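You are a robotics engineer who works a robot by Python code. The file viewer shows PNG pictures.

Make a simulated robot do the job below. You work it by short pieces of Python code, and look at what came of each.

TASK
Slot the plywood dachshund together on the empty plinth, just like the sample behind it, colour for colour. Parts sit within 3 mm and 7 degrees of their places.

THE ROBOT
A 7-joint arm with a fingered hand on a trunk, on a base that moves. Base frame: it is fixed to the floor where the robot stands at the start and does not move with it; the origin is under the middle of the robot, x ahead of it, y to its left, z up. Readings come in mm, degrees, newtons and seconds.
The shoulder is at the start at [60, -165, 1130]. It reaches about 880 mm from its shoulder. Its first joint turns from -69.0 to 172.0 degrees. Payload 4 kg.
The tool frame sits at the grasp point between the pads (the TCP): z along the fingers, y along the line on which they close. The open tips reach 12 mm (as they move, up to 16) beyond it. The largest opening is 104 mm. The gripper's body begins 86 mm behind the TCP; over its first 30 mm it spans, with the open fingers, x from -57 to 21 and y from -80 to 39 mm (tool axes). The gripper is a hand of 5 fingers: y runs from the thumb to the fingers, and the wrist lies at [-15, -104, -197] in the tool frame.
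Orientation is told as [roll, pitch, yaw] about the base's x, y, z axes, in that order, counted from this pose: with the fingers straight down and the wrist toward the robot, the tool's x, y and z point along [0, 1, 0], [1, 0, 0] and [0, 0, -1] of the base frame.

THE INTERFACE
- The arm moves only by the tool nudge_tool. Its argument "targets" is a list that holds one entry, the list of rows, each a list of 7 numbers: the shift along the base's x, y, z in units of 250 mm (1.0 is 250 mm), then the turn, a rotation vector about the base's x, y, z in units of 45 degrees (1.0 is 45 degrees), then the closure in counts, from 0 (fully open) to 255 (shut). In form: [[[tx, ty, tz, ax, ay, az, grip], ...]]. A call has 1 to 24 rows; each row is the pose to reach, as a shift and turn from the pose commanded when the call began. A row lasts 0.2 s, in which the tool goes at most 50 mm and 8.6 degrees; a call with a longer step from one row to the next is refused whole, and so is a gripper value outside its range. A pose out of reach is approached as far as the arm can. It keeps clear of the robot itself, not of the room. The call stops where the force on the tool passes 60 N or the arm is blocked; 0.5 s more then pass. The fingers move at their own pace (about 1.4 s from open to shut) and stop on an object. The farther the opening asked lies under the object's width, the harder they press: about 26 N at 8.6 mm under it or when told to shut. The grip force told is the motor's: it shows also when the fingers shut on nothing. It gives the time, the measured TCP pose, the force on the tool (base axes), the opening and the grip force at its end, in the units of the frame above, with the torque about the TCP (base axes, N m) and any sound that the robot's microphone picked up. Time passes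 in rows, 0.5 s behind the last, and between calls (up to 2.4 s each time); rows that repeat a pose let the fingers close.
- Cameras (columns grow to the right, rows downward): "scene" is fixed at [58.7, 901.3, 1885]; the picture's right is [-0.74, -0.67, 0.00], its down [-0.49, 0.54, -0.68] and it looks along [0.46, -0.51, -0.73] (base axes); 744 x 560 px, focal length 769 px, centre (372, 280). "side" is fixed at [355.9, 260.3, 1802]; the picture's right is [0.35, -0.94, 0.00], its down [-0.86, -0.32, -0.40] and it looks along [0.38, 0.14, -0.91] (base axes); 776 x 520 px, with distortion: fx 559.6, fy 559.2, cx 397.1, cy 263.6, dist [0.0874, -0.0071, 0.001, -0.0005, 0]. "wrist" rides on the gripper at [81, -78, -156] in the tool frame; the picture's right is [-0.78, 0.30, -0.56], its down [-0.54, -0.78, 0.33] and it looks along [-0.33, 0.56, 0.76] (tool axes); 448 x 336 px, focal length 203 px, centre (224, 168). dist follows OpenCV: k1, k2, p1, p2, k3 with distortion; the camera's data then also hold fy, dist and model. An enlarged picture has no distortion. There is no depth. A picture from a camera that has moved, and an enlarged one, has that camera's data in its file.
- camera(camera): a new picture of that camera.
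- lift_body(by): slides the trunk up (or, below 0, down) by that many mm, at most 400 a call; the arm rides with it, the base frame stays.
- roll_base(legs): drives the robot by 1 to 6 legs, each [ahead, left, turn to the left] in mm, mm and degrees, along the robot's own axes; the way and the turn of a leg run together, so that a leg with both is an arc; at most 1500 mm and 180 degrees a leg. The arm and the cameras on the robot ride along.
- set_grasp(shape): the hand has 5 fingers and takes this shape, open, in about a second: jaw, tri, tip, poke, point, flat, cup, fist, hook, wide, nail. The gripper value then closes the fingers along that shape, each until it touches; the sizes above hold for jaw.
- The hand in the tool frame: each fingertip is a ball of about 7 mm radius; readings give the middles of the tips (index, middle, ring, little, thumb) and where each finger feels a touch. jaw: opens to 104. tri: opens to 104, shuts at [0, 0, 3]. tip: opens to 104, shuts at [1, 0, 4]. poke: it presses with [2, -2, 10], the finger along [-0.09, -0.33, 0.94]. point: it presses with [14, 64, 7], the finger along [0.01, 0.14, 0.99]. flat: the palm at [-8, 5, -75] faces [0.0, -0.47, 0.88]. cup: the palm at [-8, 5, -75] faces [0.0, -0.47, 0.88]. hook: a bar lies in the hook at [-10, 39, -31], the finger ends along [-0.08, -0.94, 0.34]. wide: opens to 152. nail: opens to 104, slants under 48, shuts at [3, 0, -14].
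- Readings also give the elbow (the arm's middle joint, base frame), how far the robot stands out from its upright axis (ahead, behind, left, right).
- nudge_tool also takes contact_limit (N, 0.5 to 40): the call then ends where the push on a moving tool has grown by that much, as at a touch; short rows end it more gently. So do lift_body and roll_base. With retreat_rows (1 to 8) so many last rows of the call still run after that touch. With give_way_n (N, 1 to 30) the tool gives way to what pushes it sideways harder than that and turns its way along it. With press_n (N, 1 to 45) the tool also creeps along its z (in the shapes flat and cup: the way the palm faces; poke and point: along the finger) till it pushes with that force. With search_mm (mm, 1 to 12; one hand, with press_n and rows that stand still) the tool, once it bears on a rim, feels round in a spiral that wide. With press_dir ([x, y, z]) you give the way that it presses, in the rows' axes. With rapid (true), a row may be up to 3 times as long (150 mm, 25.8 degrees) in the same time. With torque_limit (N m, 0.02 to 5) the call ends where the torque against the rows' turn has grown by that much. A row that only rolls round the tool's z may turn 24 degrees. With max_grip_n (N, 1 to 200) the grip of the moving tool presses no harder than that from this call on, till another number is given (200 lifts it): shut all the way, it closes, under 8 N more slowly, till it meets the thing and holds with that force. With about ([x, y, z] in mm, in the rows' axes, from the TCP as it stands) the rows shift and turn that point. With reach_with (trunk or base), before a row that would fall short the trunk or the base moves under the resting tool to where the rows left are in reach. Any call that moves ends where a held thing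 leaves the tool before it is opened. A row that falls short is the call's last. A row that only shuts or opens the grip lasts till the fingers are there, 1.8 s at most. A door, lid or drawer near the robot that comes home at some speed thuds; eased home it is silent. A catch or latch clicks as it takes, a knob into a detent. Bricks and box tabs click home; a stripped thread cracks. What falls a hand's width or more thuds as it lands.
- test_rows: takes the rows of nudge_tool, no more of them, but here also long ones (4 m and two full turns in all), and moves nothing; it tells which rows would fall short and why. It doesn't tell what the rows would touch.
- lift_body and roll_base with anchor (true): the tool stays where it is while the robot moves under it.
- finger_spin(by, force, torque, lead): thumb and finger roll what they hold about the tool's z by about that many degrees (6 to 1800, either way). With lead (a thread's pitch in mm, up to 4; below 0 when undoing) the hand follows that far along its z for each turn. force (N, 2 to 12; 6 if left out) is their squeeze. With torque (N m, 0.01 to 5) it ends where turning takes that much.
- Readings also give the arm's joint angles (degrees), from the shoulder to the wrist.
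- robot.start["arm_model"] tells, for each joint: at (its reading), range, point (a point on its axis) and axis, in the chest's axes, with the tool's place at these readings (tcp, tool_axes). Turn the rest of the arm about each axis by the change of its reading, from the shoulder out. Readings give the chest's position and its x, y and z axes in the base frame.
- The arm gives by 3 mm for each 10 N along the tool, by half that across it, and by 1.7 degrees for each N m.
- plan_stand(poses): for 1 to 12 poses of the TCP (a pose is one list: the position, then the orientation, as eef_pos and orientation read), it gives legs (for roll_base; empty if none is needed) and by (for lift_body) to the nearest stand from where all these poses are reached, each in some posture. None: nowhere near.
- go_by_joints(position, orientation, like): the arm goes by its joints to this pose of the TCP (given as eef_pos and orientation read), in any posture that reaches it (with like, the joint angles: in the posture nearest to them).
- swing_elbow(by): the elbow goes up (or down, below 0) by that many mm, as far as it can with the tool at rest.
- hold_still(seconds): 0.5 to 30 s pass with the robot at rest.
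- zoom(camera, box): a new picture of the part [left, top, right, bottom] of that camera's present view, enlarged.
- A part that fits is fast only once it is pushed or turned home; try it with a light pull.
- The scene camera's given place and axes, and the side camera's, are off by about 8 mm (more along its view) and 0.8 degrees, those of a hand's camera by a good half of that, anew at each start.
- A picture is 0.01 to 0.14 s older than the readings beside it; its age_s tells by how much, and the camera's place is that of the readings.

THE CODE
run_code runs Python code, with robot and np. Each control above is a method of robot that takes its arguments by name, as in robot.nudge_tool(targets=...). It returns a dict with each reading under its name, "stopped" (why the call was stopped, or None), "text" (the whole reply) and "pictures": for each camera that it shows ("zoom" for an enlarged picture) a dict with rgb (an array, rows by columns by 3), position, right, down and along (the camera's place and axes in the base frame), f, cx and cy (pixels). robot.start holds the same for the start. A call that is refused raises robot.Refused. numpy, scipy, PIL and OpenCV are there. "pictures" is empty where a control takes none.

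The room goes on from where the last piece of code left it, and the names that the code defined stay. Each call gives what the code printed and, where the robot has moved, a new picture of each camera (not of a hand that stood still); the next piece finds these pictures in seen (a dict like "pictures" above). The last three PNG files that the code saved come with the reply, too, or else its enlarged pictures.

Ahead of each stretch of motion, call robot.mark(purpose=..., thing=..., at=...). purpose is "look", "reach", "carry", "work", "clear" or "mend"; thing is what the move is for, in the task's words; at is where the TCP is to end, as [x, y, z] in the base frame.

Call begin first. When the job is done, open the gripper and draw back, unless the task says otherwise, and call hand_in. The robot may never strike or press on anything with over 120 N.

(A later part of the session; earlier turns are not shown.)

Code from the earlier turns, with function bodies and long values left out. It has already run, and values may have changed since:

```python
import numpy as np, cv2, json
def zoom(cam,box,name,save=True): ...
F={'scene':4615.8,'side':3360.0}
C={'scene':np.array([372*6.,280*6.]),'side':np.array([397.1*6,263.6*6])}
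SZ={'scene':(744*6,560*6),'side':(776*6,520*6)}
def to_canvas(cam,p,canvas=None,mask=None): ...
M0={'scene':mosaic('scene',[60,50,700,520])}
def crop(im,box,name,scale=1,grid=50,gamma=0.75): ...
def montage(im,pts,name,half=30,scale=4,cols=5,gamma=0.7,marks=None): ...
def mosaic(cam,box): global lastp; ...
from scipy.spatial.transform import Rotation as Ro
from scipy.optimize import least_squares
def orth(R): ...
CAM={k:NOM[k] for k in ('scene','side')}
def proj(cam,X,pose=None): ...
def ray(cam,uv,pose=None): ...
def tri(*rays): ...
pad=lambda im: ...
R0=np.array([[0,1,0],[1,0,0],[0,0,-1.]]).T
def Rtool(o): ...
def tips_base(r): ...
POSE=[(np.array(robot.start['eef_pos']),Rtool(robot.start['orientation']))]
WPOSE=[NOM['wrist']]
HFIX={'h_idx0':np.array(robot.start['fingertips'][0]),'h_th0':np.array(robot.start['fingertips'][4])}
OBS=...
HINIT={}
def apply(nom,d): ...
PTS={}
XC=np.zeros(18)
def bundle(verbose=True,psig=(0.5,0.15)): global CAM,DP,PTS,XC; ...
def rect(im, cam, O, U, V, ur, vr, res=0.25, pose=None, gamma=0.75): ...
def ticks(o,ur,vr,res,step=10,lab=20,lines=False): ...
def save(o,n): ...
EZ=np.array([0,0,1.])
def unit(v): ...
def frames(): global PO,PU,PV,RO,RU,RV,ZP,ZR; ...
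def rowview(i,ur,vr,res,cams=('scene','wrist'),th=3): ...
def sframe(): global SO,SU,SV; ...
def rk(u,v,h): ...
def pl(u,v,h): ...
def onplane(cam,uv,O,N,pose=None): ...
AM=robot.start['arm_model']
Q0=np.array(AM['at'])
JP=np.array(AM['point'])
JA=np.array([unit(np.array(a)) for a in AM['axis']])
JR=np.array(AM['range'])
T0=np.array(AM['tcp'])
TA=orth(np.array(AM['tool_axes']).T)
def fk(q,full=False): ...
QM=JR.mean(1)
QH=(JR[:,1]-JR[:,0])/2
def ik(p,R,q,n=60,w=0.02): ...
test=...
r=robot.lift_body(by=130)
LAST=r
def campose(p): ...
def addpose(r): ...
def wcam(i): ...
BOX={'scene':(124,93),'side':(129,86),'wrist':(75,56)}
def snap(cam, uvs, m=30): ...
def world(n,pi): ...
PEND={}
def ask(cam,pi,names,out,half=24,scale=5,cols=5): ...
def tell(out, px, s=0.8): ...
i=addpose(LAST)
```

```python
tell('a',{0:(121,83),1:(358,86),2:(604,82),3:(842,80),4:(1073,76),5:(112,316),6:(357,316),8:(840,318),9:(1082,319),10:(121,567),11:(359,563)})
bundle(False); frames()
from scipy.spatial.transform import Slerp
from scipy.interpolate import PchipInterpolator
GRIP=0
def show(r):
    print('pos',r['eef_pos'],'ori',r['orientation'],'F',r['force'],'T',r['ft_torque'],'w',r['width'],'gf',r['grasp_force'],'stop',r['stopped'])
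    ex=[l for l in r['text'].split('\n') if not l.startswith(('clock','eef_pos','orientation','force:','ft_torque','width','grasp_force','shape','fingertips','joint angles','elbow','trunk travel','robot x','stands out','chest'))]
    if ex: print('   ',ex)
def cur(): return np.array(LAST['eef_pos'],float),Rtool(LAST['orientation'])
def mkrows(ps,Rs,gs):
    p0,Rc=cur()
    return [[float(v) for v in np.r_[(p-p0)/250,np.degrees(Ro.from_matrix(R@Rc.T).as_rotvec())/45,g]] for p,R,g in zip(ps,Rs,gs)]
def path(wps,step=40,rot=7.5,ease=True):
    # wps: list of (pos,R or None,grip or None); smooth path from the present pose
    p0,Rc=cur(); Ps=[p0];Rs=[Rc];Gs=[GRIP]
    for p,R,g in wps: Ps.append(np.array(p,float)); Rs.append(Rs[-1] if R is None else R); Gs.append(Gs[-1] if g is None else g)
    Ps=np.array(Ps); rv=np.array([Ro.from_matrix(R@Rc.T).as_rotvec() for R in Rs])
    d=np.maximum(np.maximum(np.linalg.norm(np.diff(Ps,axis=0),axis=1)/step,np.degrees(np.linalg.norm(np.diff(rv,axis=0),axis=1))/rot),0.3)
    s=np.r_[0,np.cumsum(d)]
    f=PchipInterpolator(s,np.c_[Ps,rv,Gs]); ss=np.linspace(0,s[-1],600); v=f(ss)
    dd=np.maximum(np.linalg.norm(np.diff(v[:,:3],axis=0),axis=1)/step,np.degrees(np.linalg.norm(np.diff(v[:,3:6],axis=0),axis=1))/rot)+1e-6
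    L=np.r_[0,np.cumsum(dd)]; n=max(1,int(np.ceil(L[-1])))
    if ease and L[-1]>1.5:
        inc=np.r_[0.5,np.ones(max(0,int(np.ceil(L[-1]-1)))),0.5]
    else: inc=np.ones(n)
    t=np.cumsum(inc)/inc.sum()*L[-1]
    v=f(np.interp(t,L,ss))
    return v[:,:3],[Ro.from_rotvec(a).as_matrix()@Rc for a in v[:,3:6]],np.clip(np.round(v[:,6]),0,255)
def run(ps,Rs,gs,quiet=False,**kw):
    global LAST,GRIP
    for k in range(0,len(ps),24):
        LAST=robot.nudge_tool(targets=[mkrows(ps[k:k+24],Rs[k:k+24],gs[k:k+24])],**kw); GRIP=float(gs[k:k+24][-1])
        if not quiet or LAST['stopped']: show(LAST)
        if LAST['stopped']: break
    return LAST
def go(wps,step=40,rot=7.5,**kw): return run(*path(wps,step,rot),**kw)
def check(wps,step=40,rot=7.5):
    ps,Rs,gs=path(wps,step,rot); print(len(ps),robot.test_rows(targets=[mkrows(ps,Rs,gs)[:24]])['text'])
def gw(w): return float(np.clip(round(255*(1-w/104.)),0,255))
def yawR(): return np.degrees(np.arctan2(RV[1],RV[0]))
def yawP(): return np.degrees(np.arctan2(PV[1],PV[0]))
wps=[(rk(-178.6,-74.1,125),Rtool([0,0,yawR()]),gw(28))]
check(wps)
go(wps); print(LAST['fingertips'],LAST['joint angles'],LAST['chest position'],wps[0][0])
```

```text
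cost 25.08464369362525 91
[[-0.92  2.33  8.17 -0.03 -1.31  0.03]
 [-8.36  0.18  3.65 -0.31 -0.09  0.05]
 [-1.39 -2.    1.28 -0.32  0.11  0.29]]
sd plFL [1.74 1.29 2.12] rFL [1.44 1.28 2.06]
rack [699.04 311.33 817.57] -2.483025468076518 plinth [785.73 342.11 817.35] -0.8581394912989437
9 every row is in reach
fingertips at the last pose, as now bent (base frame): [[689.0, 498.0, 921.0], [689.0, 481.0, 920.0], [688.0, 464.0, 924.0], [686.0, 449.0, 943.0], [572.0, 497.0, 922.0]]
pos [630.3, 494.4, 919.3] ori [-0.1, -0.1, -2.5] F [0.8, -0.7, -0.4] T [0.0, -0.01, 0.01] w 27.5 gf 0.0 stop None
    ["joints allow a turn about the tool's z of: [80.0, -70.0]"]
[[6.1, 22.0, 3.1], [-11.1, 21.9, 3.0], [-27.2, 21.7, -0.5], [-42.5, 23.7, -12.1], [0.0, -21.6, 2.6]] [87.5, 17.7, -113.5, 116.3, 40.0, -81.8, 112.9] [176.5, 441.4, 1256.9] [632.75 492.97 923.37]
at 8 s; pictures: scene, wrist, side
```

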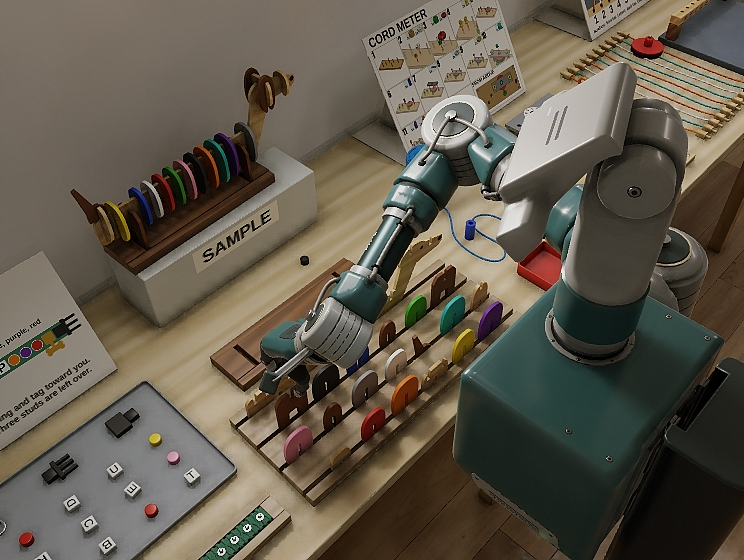

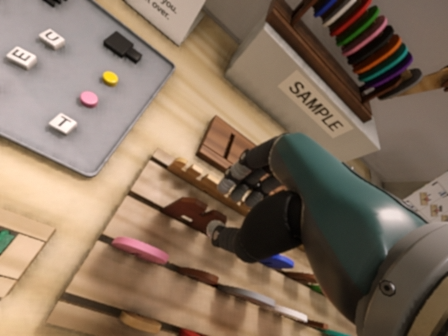

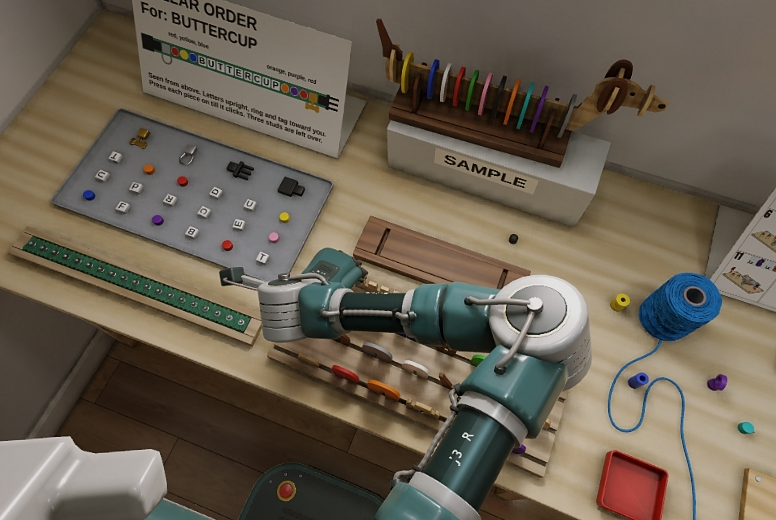

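```python
i=addpose(LAST); print(i)
im=ask('wrist',i,['plBL','plFL','plFLb','rBL','r3','r5','rFL','sFL','sFLb','lTL','lTR','lBL','lBR','sFRb'],'a')
im=mosaic('wrist',[150,130,320,290]); crop(im,[900,780,1920,1740],'b',1.1,100,gamma=0.7)
im=mosaic('side',[270,225,399,311]); crop(im,[1650,1400,2350,1850],'c',1.5,50)
r=robot.hold_still(seconds=0.5) if False else None
```

```text
2
a [(0, 'plBL'), (1, 'plFL'), (2, 'plFLb'), (3, 'rBL'), (4, 'r3'), (5, 'r5'), (6, 'rFL'), (7, 'sFL'), (8, 'sFLb'), (9, 'lTL'), (10, 'lTR'), (11, 'lBL'), (12, 'lBR'), (13, 'sFRb')]
at 8 s; pictures: a.png, b.png, c.png
```

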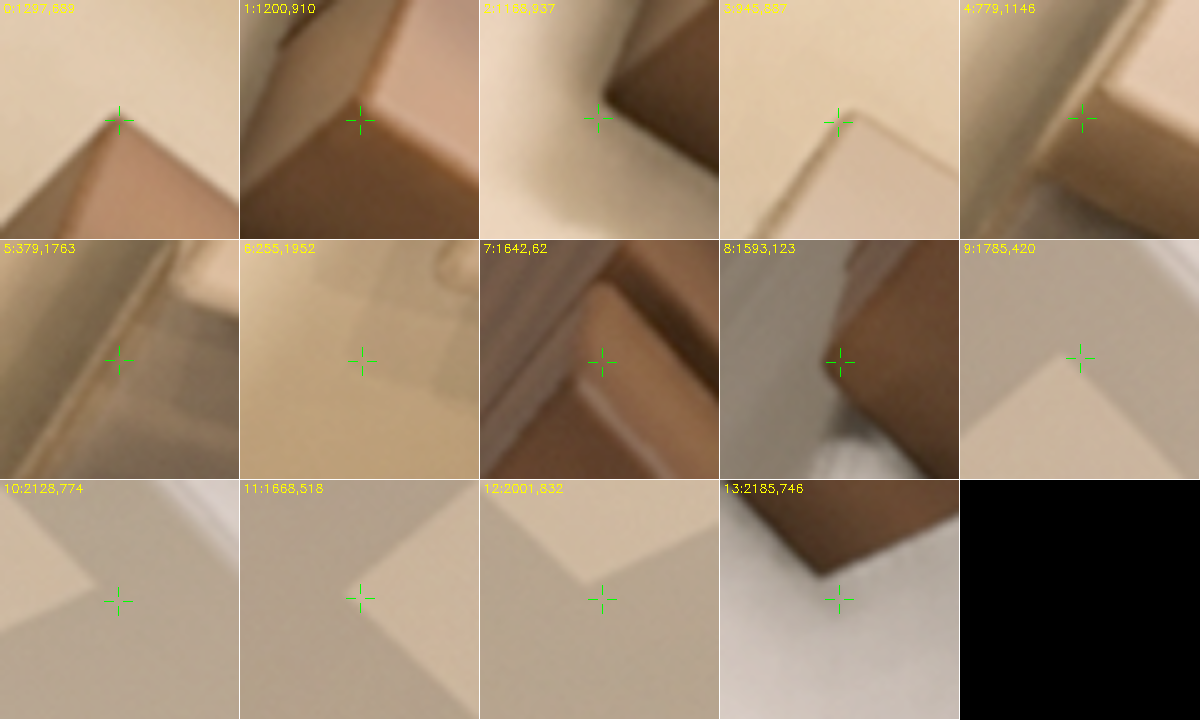

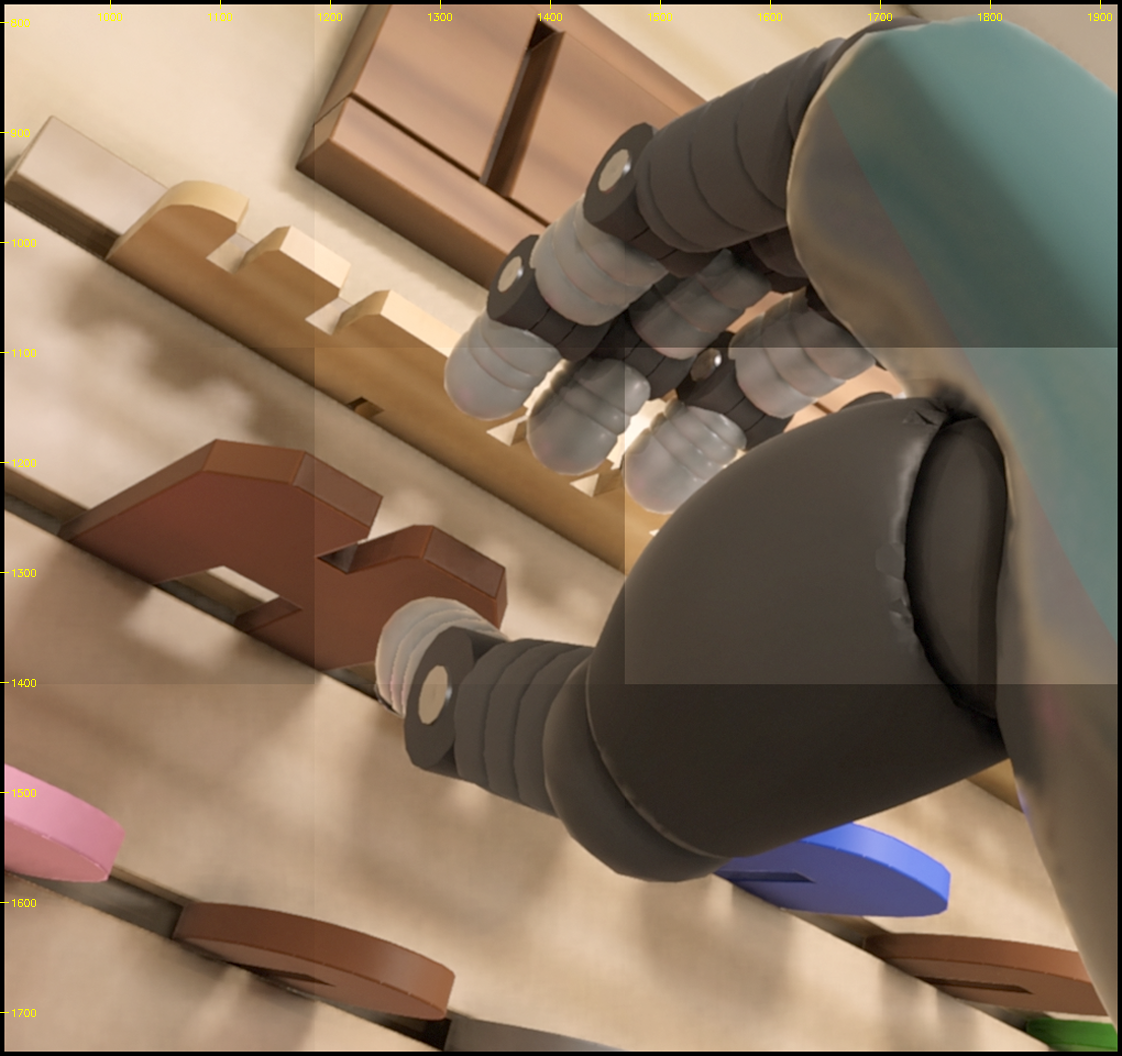

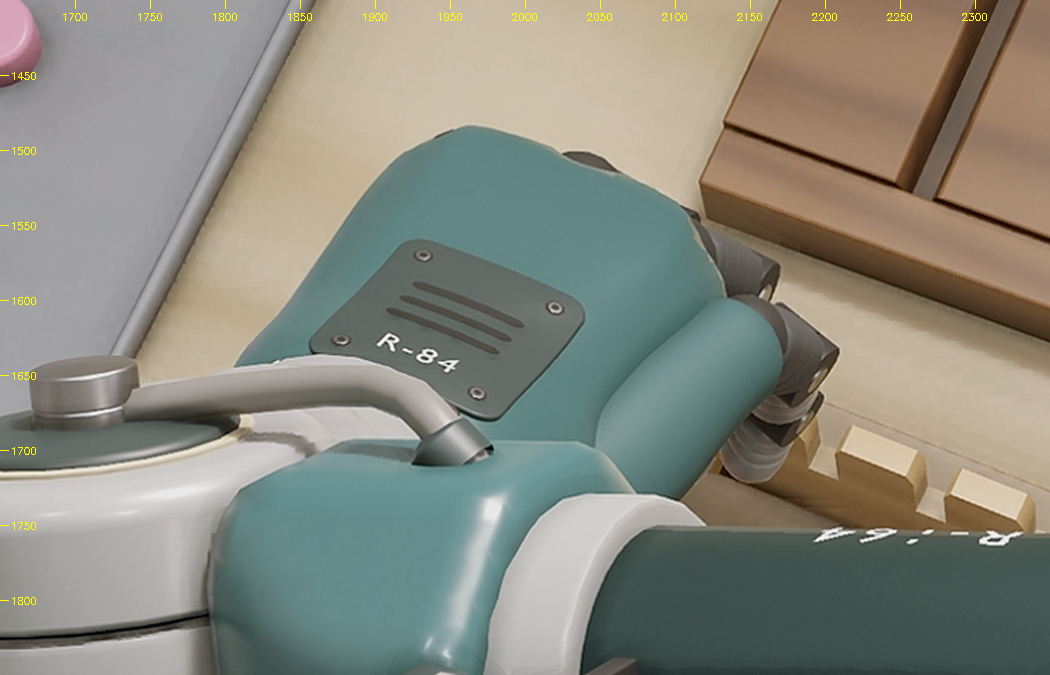

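```python
tell('a',{0:(118,112),1:(367,100),2:(601,98),3:(852,108),4:(1102,88),5:(174,296),7:(575,381),8:(822,368),9:(1062,353),10:(99,586),11:(344,594),12:(586,585),13:(820,578)})
for n,uv in zip('ABCD',[(1932.6,1570.6),(2020.6,1605.3),(1878,1627),(1968.6,1662.6)]):
    if n!='D': OBS.append(('side',2,'h_'+n,np.array(uv),0.8)); HINIT['h_'+n]=[0,0,-110.]
for n,uv in zip('ABC',[(3462.2,1283.4),(3520.3,1230),(3574.7,1270.9)]): OBS.append(('scene',0,'h_'+n,np.array(uv),0.8))
OBS.append(('side',0,'h_A',np.array([3092,3079.8]),0.8))
for k,uv in enumerate([(1347.3,1117.3),(1419,1170),(1507,1207)]):
    HFIX['h_f%d_2'%k]=np.array(LAST['fingertips'][k]); OBS.append(('wrist',2,'h_f%d_2'%k,np.array(uv),3))
bundle(False,psig=(1.0,0.15)); frames(); print(DP)
for n in 'ABC': print(PTS['h_'+n])
for k in range(3): print(proj('wrist',world('h_f%d_2'%k,2),wcam(2)))
print(rk(-178.6,-74.1,125), np.linalg.norm(PTS['plBL']-PTS['plBR']))
```

```text
cost 42.79440712411767 128
[[-1.59  1.61  5.71 -0.04 -1.3   0.02]
 [-8.31 -0.7   1.99 -0.31 -0.07  0.05]
 [-1.75 -1.68  0.44 -0.26  0.15  0.34]]
sd plFL [1.37 1.13 1.8 ] rFL [1.15 1.11 1.76]
  res wrist 0 h_th0 [  1.93 -21.84]
rack [700.09 311.07 817.02] -2.481985166903898 plinth [786.99 341.94 816.86] -0.8575751379154428
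[[ 0.2  -0.53 -0.01 -0.05 -0.04 -0.05]
 [ 0.46  0.16 -0.61 -0.03  0.03  0.03]
 [-0.64  0.23  0.67  0.06  0.01 -0.05]]
[  -2.23    0.72 -113.84]
[ -26.46    0.87 -113.71]
[  -2.3   -24.03 -132.25]
[1344.43 1117.02]
[1423.32 1167.86]
[1506.09 1209.46]
[633.79 492.71 922.82] 329.710881877825
at 8 s; pictures: none, as the robot has not moved
```

```python
from scipy.ndimage import map_coordinates, gaussian_filter1d
def prism_samples(poly,R,t,camt,th=3.0,ds=1.0,skip=None):
    # poly (n,2) counter-clockwise in (a,h); local axes: a, n(ormal), h -> columns of R
    c=(camt-t)@R; out=[];tan=[]
    poly=np.asarray(poly,float); n=len(poly); sgn=1 if c[1]>0 else -1
    for i in range(n):
        if skip is not None and i in skip: continue
        p,q=poly[i],poly[(i+1)%n]; L=np.linalg.norm(q-p)
        if L<1e-6: continue
        d=(q-p)/L; no=np.array([d[1],-d[0]]); m=max(1,int(L/ds)); 
        for s in (np.arange(m)+.5)/m:
            if L>4 and min(s,1-s)*L<0.9: continue
            x=p+s*(q-p); v=unit(c-np.array([x[0],0,x[1]])); f=no@v[[0,2]]
            if abs(v[1])>0.12: out.append([x[0],sgn*th,x[1]]); tan.append([d[0],0,d[1]])
            elif f>0.08: out.append([x[0],sgn*th,x[1]]); tan.append([d[0],0,d[1]])
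            if f>0.08:
                # far edge: check that the sight line leaves the plate without passing through it
                ok=True; Lr=min(2*th/max(abs(v[1]),0.05),60)
                for k in (0.25,0.5,0.75,1.0):
                    y=x+v[[0,2]]*Lr*k
                    if cv2.pointPolygonTest(poly.astype(np.float32),(float(y[0]),float(y[1])),False)>0: ok=False
                if ok: out.append([x[0],-sgn*th,x[1]]); tan.append([d[0],0,d[1]])
    return np.array(out),np.array(tan)
def prep(im):
    g=(255*(im/255.)**0.7).astype(np.uint8)
    return g
def edge_search(im,uv,tn,rng,sig=1.0):
    nr=np.c_[-tn[:,1],tn[:,0]]; s=np.arange(-rng-3,rng+3.01,0.5)
    acc=0;blank=np.zeros(len(uv),bool)
    for k in (-1.5,0,1.5):
        xy=(uv[:,None,:]+s[None,:,None]*nr[:,None,:]+k*tn[:,None,:]-0.5).astype(np.float32)
        v=cv2.remap(im,xy[...,0],xy[...,1],cv2.INTER_LINEAR).astype(float); blank|=(v.sum(2)==0).any(1)
        acc=acc+255*(v/255.)**0.6/3
    g=np.linalg.norm(gaussian_filter1d(acc,2*sig,axis=1,order=1),axis=2)*2
    g[:,:6]=0;g[:,-6:]=0
    w=g*np.exp(-0.5*(s/(rng*0.8))**2)
    j=np.clip(w.argmax(1),7,len(s)-8); ii=np.arange(len(uv))
    for _ in range(3): j=np.clip(j+(g[ii,j+1]>g[ii,j]).astype(int)-(g[ii,j-1]>g[ii,j]).astype(int),7,len(s)-8)
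    a,b,c=g[ii,j-1],g[ii,j],g[ii,j+1]; den=a-2*b+c
    off=s[j]+0.5*np.clip(np.where(den<-1e-6,0.5*(a-c)/np.where(den==0,1,den),0),-1,1)
    return uv+off[:,None]*nr,nr,np.where(blank,0,b)
def se_poly(a,b,hc,n,hs,sw=3.25,N=48,hb=None):
    # super-ellipse with a slot from below up to hs; fixed vertex count
    t0=-np.arccos((sw/a)**(n/2))
    th_=np.linspace(t0,np.pi-t0,N)
    x=a*np.sign(np.cos(th_))*np.abs(np.cos(th_))**(2/n); y=hc+b*np.sign(np.sin(th_))*np.abs(np.sin(th_))**(2/n)
    return np.vstack([np.c_[x,y],[[-sw,hs],[sw,hs]]])
RACK0={'legR':(-180,1),'black':(-108,1),'blue':(-36,1),'earA':(36,1),'green':(108,1),'legF':(180,1),
 'pink':(-216,2),'earB':(-144,2),'grey':(-72,2),'white':(0,2),'tail':(72,2),'teal':(144,2),'hip':(216,2),
 'muzzle':(-180,3),'red':(-108,3),'orange':(-36,3),'bar':(36,3),'yellow':(108,3),'purple':(180,3)}
ROWV=[-19.8,-74.8,-129.8,-184.8]
def rk(u,v,h): p=RO+RU*u+RV*v; return np.array([p[0],p[1],ZR-19.5+h])
def pl(u,v,h): p=PO+PU*u+PV*v; return np.array([p[0],p[1],ZP-19.5+h])
def rowview(i,ur,vr,res,cams=('scene','wrist'),th=3):
    O=rk(0,ROWV[i]-th,0)
    return np.vstack([ticks(rect(M0[c],c,O,RU,EZ,ur,vr,res,wcamc(0) if c=='wrist' else None),ur,vr,res,lines=True) for c in cams])
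def wcamc(i):
    t,R=wcam(i); Rd=Ro.from_rotvec(np.radians(DP[i,3:])).as_matrix()
    return POSE[i][0]+DP[i,:3]+Rd@(t-POSE[i][0]),Rd@R
save(rowview(0,(-240,20),(10,65),0.2,('scene',)),'a')
save(rowview(0,(10,245),(10,150),0.2,('scene',)),'b')
save(np.vstack([np.hstack([rowview(1,(-215,-145),(10,100),0.15,('scene',)),rowview(2,(35,95),(10,100),0.15,('scene',)),rowview(2,(190,245),(10,100),0.15,('scene',))]),
  np.hstack([rowview(3,(0,70),(10,70),0.15,('scene',)),rowview(3,(-210,-150),(10,70),0.15,('scene',)),rowview(1,(10,65),(20,80),0.15,('scene',))])]),'c')
```

```text
at 8 s; pictures: a.png, b.png, c.png
```

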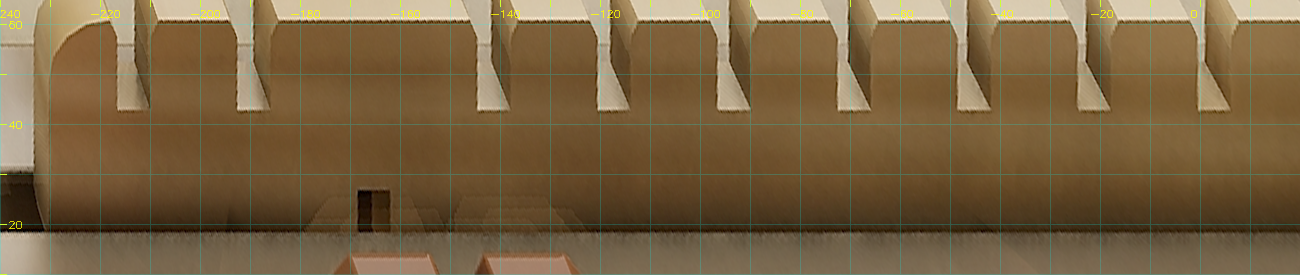

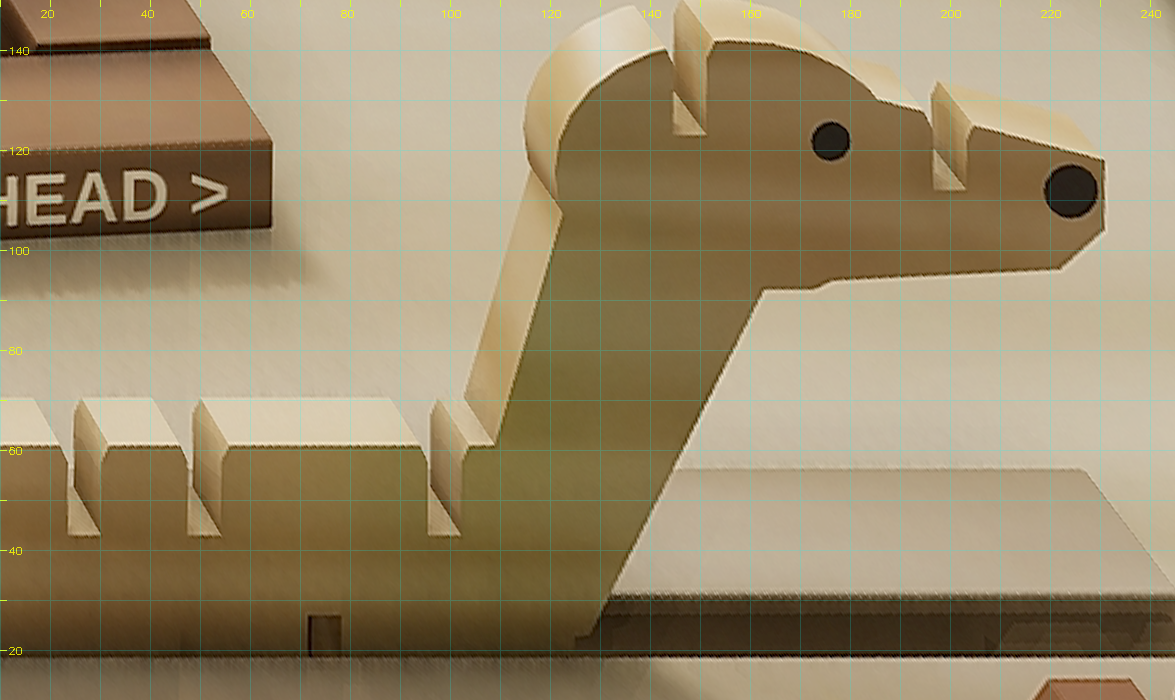

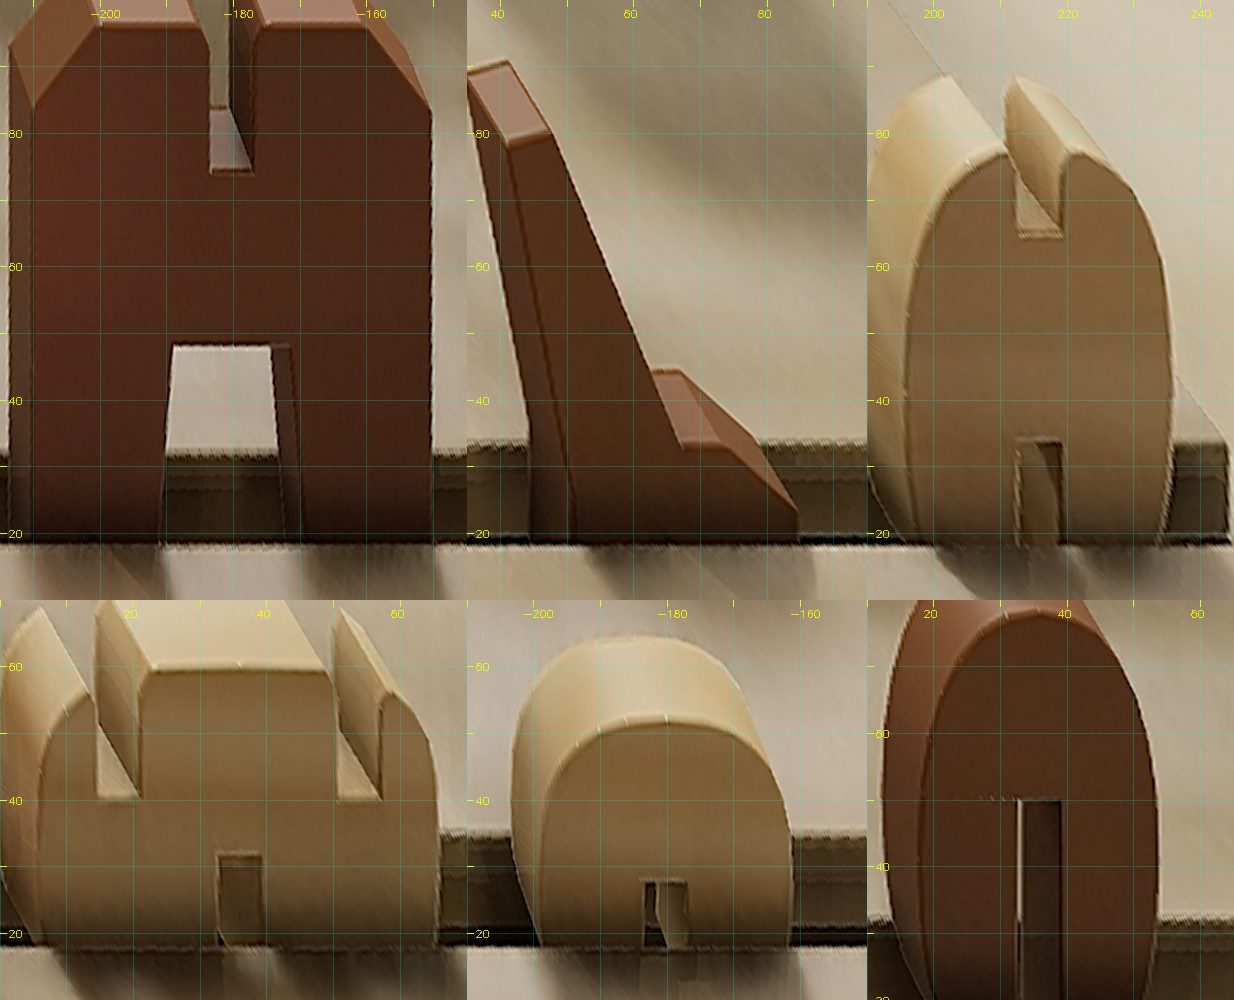

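```python
def rackR(): return np.array([RU,RV,EZ]).T
def plinR(): return np.array([PU,PV,EZ]).T
def fit_generic(model,x0,views,prior=None,rngs=(10,6,3,2),gmin=4,fs=0.7,keep=None):
    # model(x)->(poly,R,t); views: list of (im,cam,pose)
    x=np.array(x0,float); xi=x.copy()
    for rng in rngs:
        poly,R,t=model(x); data=[]
        for im,cam,pose in views:
            L,T=prism_samples(poly,R,t,pose[0])
            if len(L)==0: continue
            X=t+L@R.T
            k=np.ones(len(L),bool) if keep is None else keep(L,X,cam,pose)
            uv=proj(cam,X,pose); tn=proj(cam,X+0.1*T@R.T,pose)-uv; ln=np.linalg.norm(tn,axis=1); tn/=ln[:,None]
            k&=(uv>20).all(1)&(uv<np.array(SZ[cam])-20).all(1)
            if k.sum()==0: continue
            L,T,uv,tn=L[k],T[k],uv[k],tn[k]
            sc=F[cam]/np.linalg.norm(t-pose[0])/3.5
            e,nr,g=edge_search(im,uv,tn,max(2,round(rng*sc))); k=g>gmin
            # express samples by segment index and fraction so that the outline may vary
            P_=np.asarray(poly); Q_=np.roll(P_,-1,0); D=Q_-P_; a=L[k][:,[0,2]]
            fr=np.clip(((a[:,None]-P_)*D).sum(2)/np.maximum((D*D).sum(1),1e-9),0,1); seg=np.linalg.norm(a[:,None]-P_-fr[...,None]*D,axis=2).argmin(1)
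            data.append((cam,pose,seg,fr[np.arange(len(seg)),seg],L[k][:,1],e[k],nr[k]))
        def res(x):
            poly,R,t=model(x); P_=np.asarray(poly); D=np.roll(P_,-1,0)-P_; r=[]
            for cam,pose,seg,fr,y,e,nr in data:
                a=P_[seg]+fr[:,None]*D[seg]; X=t+np.c_[a[:,0],y,a[:,1]]@R.T
                d=((proj(cam,X,pose)-e)*nr).sum(1); c=fs*max(1,rng/3)
                r.append(np.sign(d)*c*np.sqrt(np.log1p((d/c)**2))*0.5)
            if prior is not None: r.append((x-xi)/prior)
            return np.concatenate(r)
        s=least_squares(res,x); x=s.x
    poly,R,t=model(x); P_=np.asarray(poly); D=np.roll(P_,-1,0)-P_; info=[]
    for cam,pose,seg,fr,y,e,nr in data:
        a=P_[seg]+fr[:,None]*D[seg]; X=t+np.c_[a[:,0],y,a[:,1]]@R.T; d=((proj(cam,X,pose)-e)*nr).sum(1); info.append((cam,len(d),int((np.abs(d)<1).sum())))
    return x,info,np.sqrt(np.diag(np.linalg.pinv(s.jac.T@s.jac)))
V0=[(M0['scene'],'scene',CAM['scene']),(M0['side'],'side',CAM['side']),(M0['wrist'],'wrist',wcamc(0))]
guess={'blue':(24.5,77.6,47.4),'white':(23.7,75,45.7),'red':(24.5,77.6,47),'green':(25.3,79.6,49),'pink':(26.5,82.7,51),'black':(27.7,86.7,54),'orange':(29,89.2,55.8),'teal':(30,91.2,57.8),'purple':(29.6,90.2,57.2),'grey':(27.5,85.2,53),'yellow':(25.5,80.1,49.2),
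 'earA':(18,78,50),'earB':(18,78,50),'muzzle':(19,51.5,28),'hip':(20,79,33.8),'bar':(30,59.3,31.8)}
SE={}
for n,(a,top,hs) in guess.items():
    u0,row=RACK0[n]
    def model(x): return se_poly(x[2],(x[3]-x[6])/2,(x[3]+x[6])/2,x[4],x[5]),rackR(),rk(u0+x[0],ROWV[row]+x[1],0)
    x,info,sd=fit_generic(model,[0,0,a,top,2.6,hs,5],V0,prior=np.array([1,.5,2,2,1,2,3]),keep=lambda L,X,c,p:L[:,2]>23)
    SE[n]=x; print(n,x,info)
```

```text
blue [ 0.09  0.18 24.53 77.16  2.58 46.83  2.6 ] [('scene', 217, 190), ('side', 199, 193), ('wrist', 219, 173)]
white [ 0.04  0.07 23.93 75.24  2.62 45.45  3.65] [('scene', 201, 160), ('side', 192, 185), ('wrist', 207, 169)]
red [ 0.01  0.06 24.5  76.39  2.64 46.31  3.48] [('scene', 212, 130), ('side', 205, 167), ('wrist', 210, 112)]
green [ 0.05  0.06 25.38 79.63  2.59 48.72  3.18] [('scene', 212, 187), ('side', 203, 188), ('wrist', 201, 166)]
pink [-0.1   0.01 26.72 82.89  2.59 50.76  3.02] [('scene', 238, 225), ('side', 223, 210), ('wrist', 140, 98)]
black [ 0.07  0.28 27.79 85.51  2.62 53.2   3.43] [('scene', 246, 168), ('side', 236, 215), ('wrist', 247, 163)]
orange [ 0.03  0.01 29.02 88.71  2.6  55.72  2.53] [('scene', 237, 143), ('side', 219, 184), ('wrist', 256, 174)]
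teal [ 0.   -0.08 29.86 91.81  2.6  57.82  2.44] [('scene', 245, 210), ('side', 243, 225), ('wrist', 256, 152)]
purple [ 0.07 -0.02 29.54 90.68  2.6  57.    2.45] [('scene', 240, 197), ('side', 234, 189), ('wrist', 261, 187)]
grey [ 0.03  0.06 27.48 85.09  2.6  52.68  2.55] [('scene', 235, 217), ('side', 223, 204), ('wrist', 249, 201)]
yellow [ 0.02 -0.07 25.7  80.5   2.56 49.31  2.58] [('scene', 214, 185), ('side', 208, 184), ('wrist', 205, 120)]
earA [ 0.18  0.25 17.92 77.29  2.28 49.49  3.36] [('scene', 198, 161), ('side', 176, 154), ('wrist', 199, 142)]
earB [-0.07  0.01 17.87 77.1   2.38 49.5   3.08] [('scene', 198, 145), ('side', 188, 132), ('wrist', 199, 130)]
muzzle [-0.11  0.03 18.97 51.74  2.59 27.66  4.06] [('scene', 120, 113), ('side', 123, 106), ('wrist', 55, 30)]
hip [ 0.05 -0.   19.94 77.27  2.59 33.6   3.88] [('scene', 150, 117), ('side', 158, 132), ('wrist', 155, 123)]
bar [ 0.11  0.08 30.02 59.42  3.28 31.37  4.38] [('scene', 136, 98), ('side', 135, 117), ('wrist', 127, 72)]
at 8 s; pictures: none, as the robot has not moved
```

```python
POLY={}
POLY['leg']=np.array([(-30,4.5),(-12,4.5),(-9,48.2),(9,48.2),(12,4.5),(30,4.5),(30,84),(20,96),(4.75,96),(3.25,93),(3.25,74.2),(-3.25,74.2),(-3.25,93),(-4.75,96),(-20,96),(-30,84)])
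def mark(purpose,thing,at): robot.mark(purpose=purpose,thing=thing,at=[round(float(v),1) for v in at])
tgt=rk(-180-4,ROWV[1],69)
mark('reach','rear leg piece',tgt)
RG=Rtool([0,0,yawR()])
p0,_=cur()
go([(np.r_[tgt[:2],p0[2]-18],RG,None),(tgt,RG,None)],step=25); print(tgt,LAST['chest position'])
```

```text
pos [632.6, 499.5, 871.5] ori [0.2, 0.1, -2.5] F [0.3, 0.1, -0.2] T [0.0, -0.01, 0.02] w 27.4 gf 0.0 stop None
    ["joints allow a turn about the tool's z of: [90.0, -80.0]"]
[633.33 498.13 866.52] [176.3, 442.5, 1257.5]
at 9 s; pictures: scene, wrist, side
```

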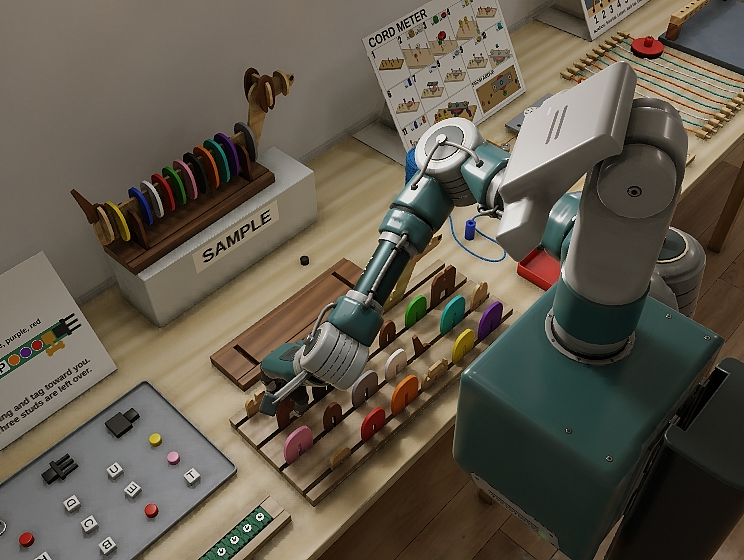

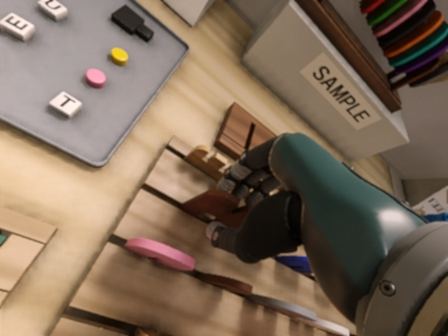

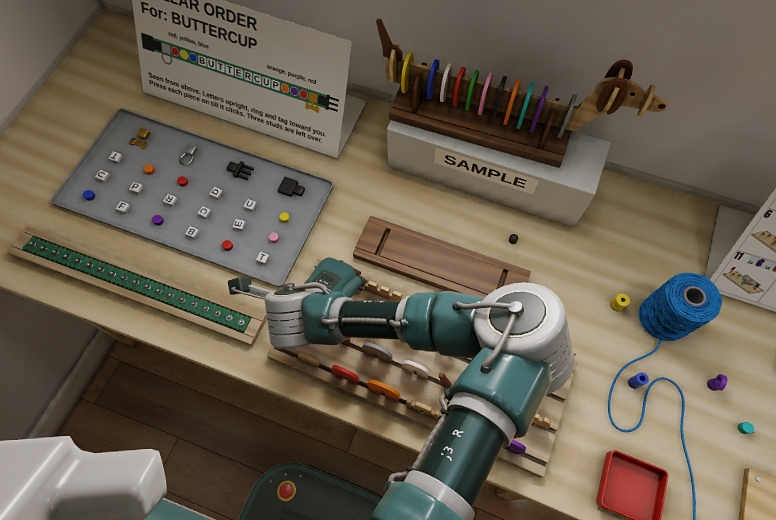

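```python
def wnow():
    return apply(campose(robot.camera(camera='wrist')['pictures']['wrist']),XC[12:18])
def cover(cam,pose,X,m=25):
    uv=proj(cam,X,pose); return snap(cam,[u for u in uv],m)
def outline3(poly,R,t,th=3):
    return [t+np.c_[poly[:,0],np.full(len(poly),s),poly[:,1]]@R.T for s in (-th,th)]
def dense(poly,ds=12):
    out=[]
    for p,q in zip(poly,np.roll(poly,-1,0)):
        m=max(1,int(np.linalg.norm(q-p)/ds)); out+=[p+(q-p)*k/m for k in range(m)]
    return np.array(out)
def posemodel(poly,R,t,c=None):
    c=np.array([0,0,poly[:,1].mean()]) if c is None else np.array(c,float)
    def model(x):
        Rn=R@Ro.from_rotvec(np.radians(x[3:6])).as_matrix(); return poly,Rn,t+R@(c+x[:3])-Rn@c
    return model
def overlay(view,items,size=600,m=40,gamma=0.7):
    im,cam,pose=view; allp=np.vstack([proj(cam,outline3(p,R,t)[0],pose) for p,R,t in items[:1]])
    lo=np.maximum(allp.min(0)-m,0); hi=np.minimum(allp.max(0)+m,SZ[cam]); c=(lo+hi)/2; e=(hi-lo).max()/2; sc=size/(2*e); o=c-e
    M=np.array([[sc,0,(0.5-o[0])*sc-0.5],[0,sc,(0.5-o[1])*sc-0.5]])
    out=cv2.warpAffine(im,M,(size,size),flags=cv2.INTER_CUBIC); out=np.ascontiguousarray((255*(out/255.)**gamma).astype(np.uint8))
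    for k,(p,R,t) in enumerate(items):
        L,T=prism_samples(p,R,t,pose[0],ds=1.5)
        if len(L)==0: continue
        for u in (proj(cam,t+L@R.T,pose)-o)*sc-0.5:
            if np.abs(u).max()<5000: cv2.circle(out,(int(round(u[0]*4)),int(round(u[1]*4))),3,[(0,255,0),(255,0,255),(0,255,255)][k%3],-1,cv2.LINE_AA,2)
    return out
wp=wnow(); Rl,tl=rackR(),rk(-180,ROWV[1],0)
vw=(cover('wrist',wp,outline3(dense(POLY['leg']),Rl,tl)[0]),'wrist',wp)
x,info,sd=fit_generic(posemodel(POLY['leg'],Rl,tl),np.zeros(6),[vw],prior=np.array([2,2,2,.2,.2,.2]),keep=lambda L,X,c,p:L[:,2]>21)
print(x,info,sd)
_,Rf,tf=posemodel(POLY['leg'],Rl,tl)(x)
save(overlay(vw,[(POLY['leg'],Rf,tf)],800,m=90),'a')
i=addpose(LAST); print(i)
im=ask('wrist',i,['plBL','plFL','plFLb','rBL','r3','r5','lTL','lTR','lBL','lBR','sFRb'],'b')
```

```text
[ 0.79  1.09 -0.89  0.1   0.09 -0.18] [('wrist', 318, 184)] [0.22 0.2  0.45 0.12 0.13 0.15]
3
b [(0, 'plBL'), (1, 'plFL'), (2, 'plFLb'), (3, 'rBL'), (4, 'r3'), (5, 'r5'), (6, 'lTL'), (7, 'lTR'), (8, 'lBL'), (9, 'lBR'), (10, 'sFRb')]
at 9 s; pictures: a.png, b.png
```

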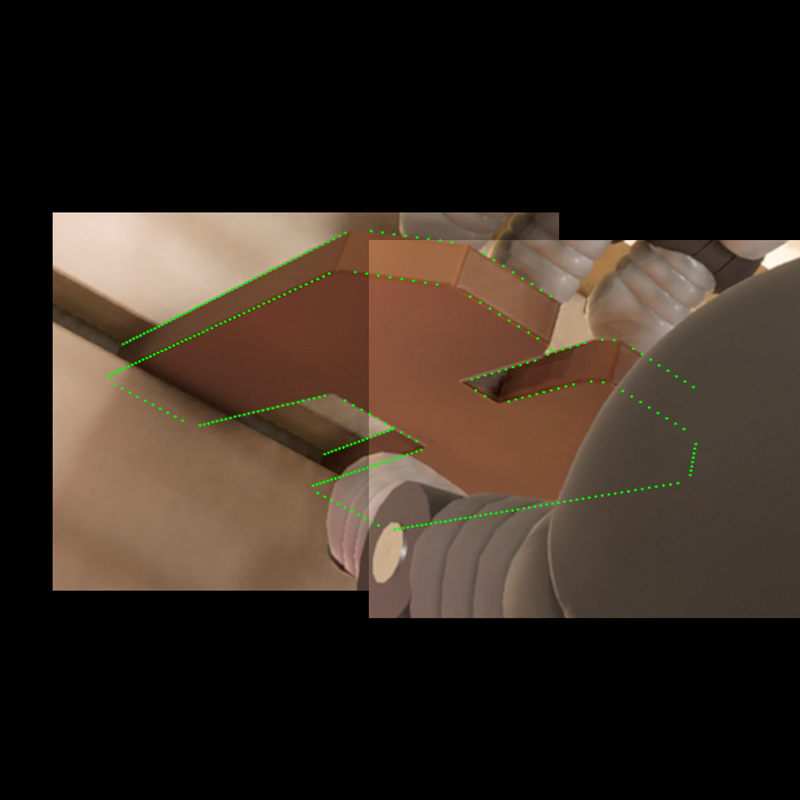

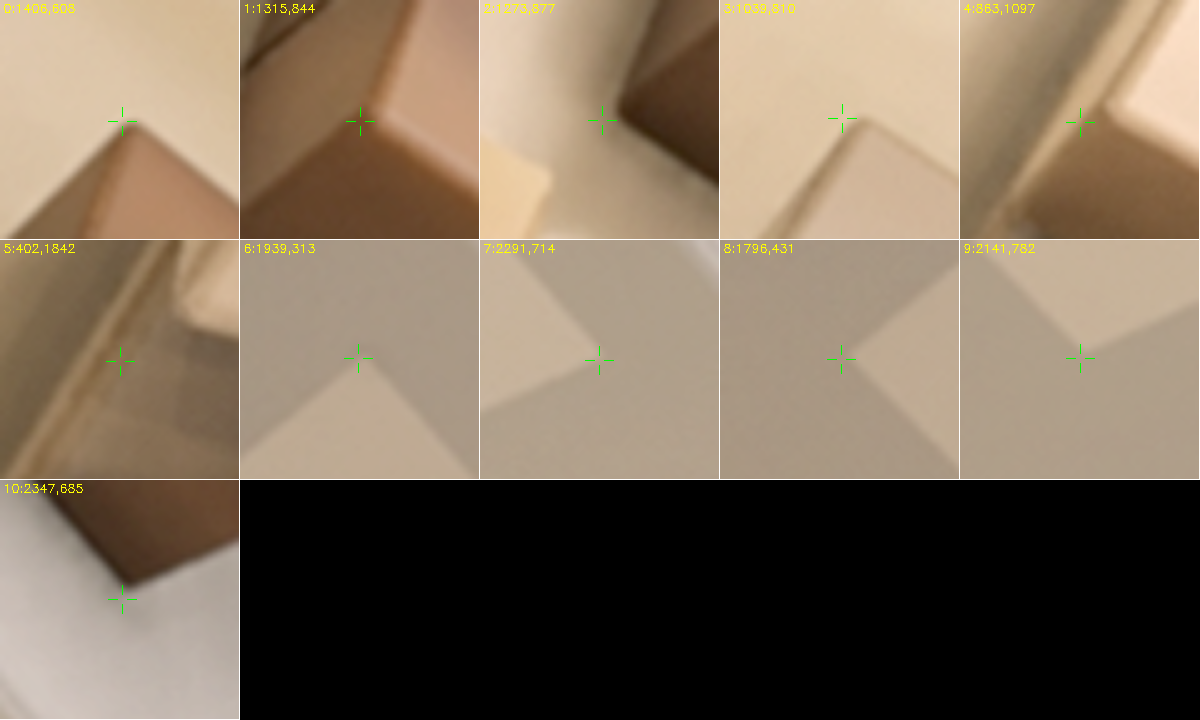

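```python
tell('b',{0:(131,119),1:(374,113),2:(613,110),3:(863,116),4:(1103,109),5:(172,316),6:(364,358),7:(605,358),8:(848,357),9:(1088,351),10:(130,589)})
bundle(False,psig=(0.6,0.15)); frames(); print(DP)
tgt=rk(-180-4,ROWV[1],69); print(tgt)
p0,_=cur()
run([tgt,tgt],[RG,RG],[gw(24),gw(20)])
p1,R1=cur()
run([p1],[R1],[255]); print(LAST['text'])
```

```text
cost 50.24641689703156 150
[[-1.28  1.98  5.15 -0.01 -1.31  0.08]
 [-9.05  0.25  1.64 -0.24  0.01  0.08]
 [-1.82 -1.61  0.54 -0.24  0.18  0.39]]
sd plFL [0.99 0.92 1.51] rFL [0.88 0.94 1.47]
rack [700.77 310.57 816.45] -2.5306096270862275 plinth [787.75 341.42 816.51] -0.9053792331976805
[[-0.01 -0.48 -0.08 -0.09 -0.03 -0.08]
 [ 0.52  0.01 -0.48 -0.02  0.    0.04]
 [-0.16  0.07  0.46  0.04 -0.01 -0.05]
 [-0.34  0.35  0.12  0.05  0.04  0.02]]
[634.17 497.7  865.95]
pos [634.9, 496.9, 867.2] ori [-0.2, 0.0, -2.5] F [1.5, -0.5, 0.3] T [-0.02, 0.0, 0.02] w 18.6 gf 0.1 stop None
    ["joints allow a turn about the tool's z of: [90.0, -80.0]"]
pos [634.6, 496.6, 867.0] ori [-0.1, -0.2, -2.4] F [-1.2, -1.3, -0.6] T [-0.04, -0.04, 0.16] w 0.1 gf 26.1 stop None
    ['mean force: [-0.1, -0.16, 0.08]', 'touch: [[6.2, 2.3, 3.8], [-9.6, 1.4, 3.1], [-28.3, 1.2, 0.6], -, [0.1, -3.8, 3.1]]', "joints allow a turn about the tool's z of: [90.0, -80.0]"]
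clock: 11.8
eef_pos: [634.6, 496.6, 867.0]
orientation: [-0.1, -0.2, -2.4]
force: [-1.2, -1.3, -0.6]
mean force: [-0.1, -0.16, 0.08]
ft_torque: [-0.04, -0.04, 0.16]
width: 0.1
grasp_force: 26.1
shape: jaw
fingertips: [[6.5, 6.1, 4.0], [-9.8, 6.0, 2.7], [-28.3, 5.5, 1.0], [-43.5, 2.2, -11.5], [0.4, -9.0, 3.3]]
touch: [[6.2, 2.3, 3.8], [-9.6, 1.4, 3.1], [-28.3, 1.2, 0.6], -, [0.1, -3.8, 3.1]]
joint angles: [81.7, 15.9, -117.3, 110.2, 33.7, -78.1, 114.2]
elbow: [561.9, 197.6, 1199.5]
joints allow a turn about the tool's z of: [90.0, -80.0]
trunk travel left (down, up): [-755.0, 155.0]
robot x, y, heading: [170.3, 444.7, -0.1]
stands out: [509.0, 240.0, 240.0, 311.0]
chest position: [176.2, 442.1, 1257.4]
chest axes: [[1.0, -0.009, -0.0026], [0.009, 1.0, 0.0014], [0.0026, -0.0014, 1.0]]
at 12 s; pictures: scene, wrist, side
```

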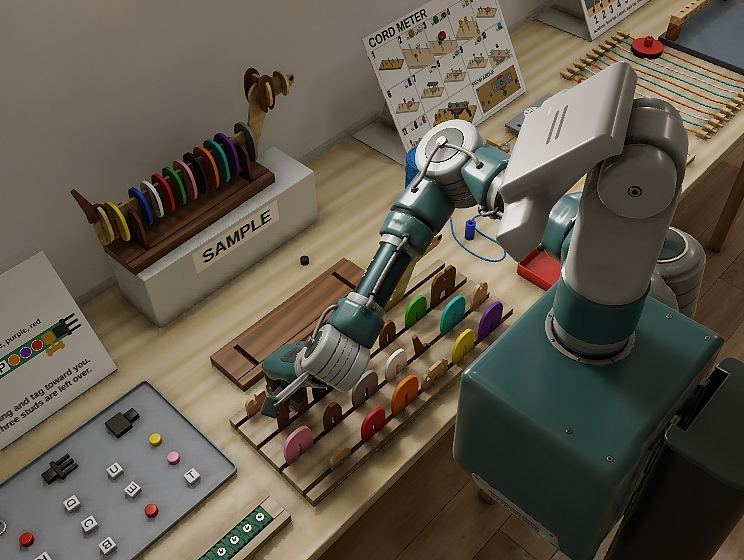

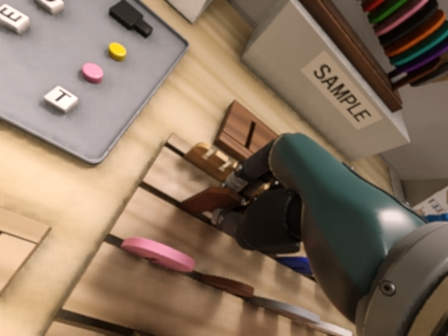

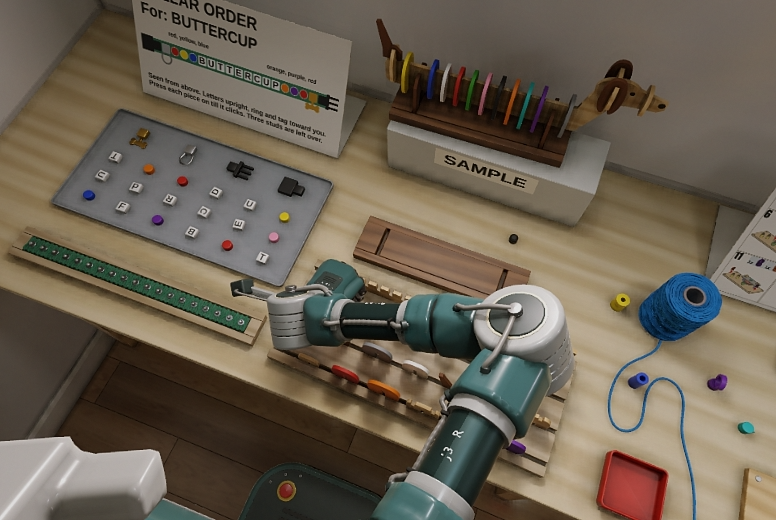

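```python
def set_held(poly,R,t):
    global HELD
    p,Rh=cur(); HELD=dict(poly=poly,R=Rh.T@R,t=Rh.T@(t-p))
def held_now():
    p,Rh=cur(); return Rh@HELD['R'],p+Rh@HELD['t']
def hand_for(R,t):
    Rh=R@HELD['R'].T; return t-Rh@HELD['t'],Rh
def crossR(): return np.array([PV,-PU,EZ]).T
def ori(R): return Ro.from_matrix(R@R0.T).as_euler('xyz',degrees=True)
set_held(POLY['leg'],rackR(),rk(-180,ROWV[1],0))
p0,Rh0=cur()
pt,Rt=hand_for(crossR(),pl(-120,0,34)); print(pt,ori(Rt))
mark('carry','rear leg piece',pt-34*EZ)
Rm=lambda Ra,Rb,s: Ro.from_rotvec(s*Ro.from_matrix(Rb@Ra.T).as_rotvec()).as_matrix()@Ra
wps=[(p0+25*EZ,Rh0,255),(p0+85*EZ+[5,0,0],Rm(Rh0,Rt,0.08),None),(np.r_[0.5*(p0+pt)[:2],p0[2]+105],Rm(Rh0,Rt,0.55),None),(pt+[-8,0,35],Rm(Rh0,Rt,0.98),None),(pt,Rt,None)]
check(wps,step=30)
go(wps,step=30); print(LAST['fingertips'],LAST['joint angles'])
```

```text
[786.73 461.93 901.05] [-0.1  -0.2  89.23]
17 every row is in reach
fingertips at the last pose, as now bent (base frame): [[780.0, 468.0, 896.0], [797.0, 468.0, 897.0], [815.0, 467.0, 899.0], [830.0, 464.0, 912.0], [787.0, 453.0, 897.0]]
pos [789.9, 459.5, 899.6] ori [0.0, -0.2, 89.1] F [0.4, 0.3, 0.5] T [0.0, 0.01, 0.05] w 0.2 gf 26.2 stop None
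    ['touch: [[6.2, 3.8, 4.3], [-9.0, 1.8, 2.8], [-27.3, -2.2, -0.7], -, [-0.7, -3.9, 3.0]]', "joints allow a turn about the tool's z of: [30.0, -30.0]"]
[[4.6, 7.4, 4.1], [-10.8, 4.8, 2.8], [-28.0, 2.1, -0.2], [-43.5, 2.2, -11.5], [1.3, -8.2, 2.8]] [78.8, 20.2, -99.2, 59.0, 122.7, -52.8, -66.2]
at 16 s; pictures: scene, wrist, side
```

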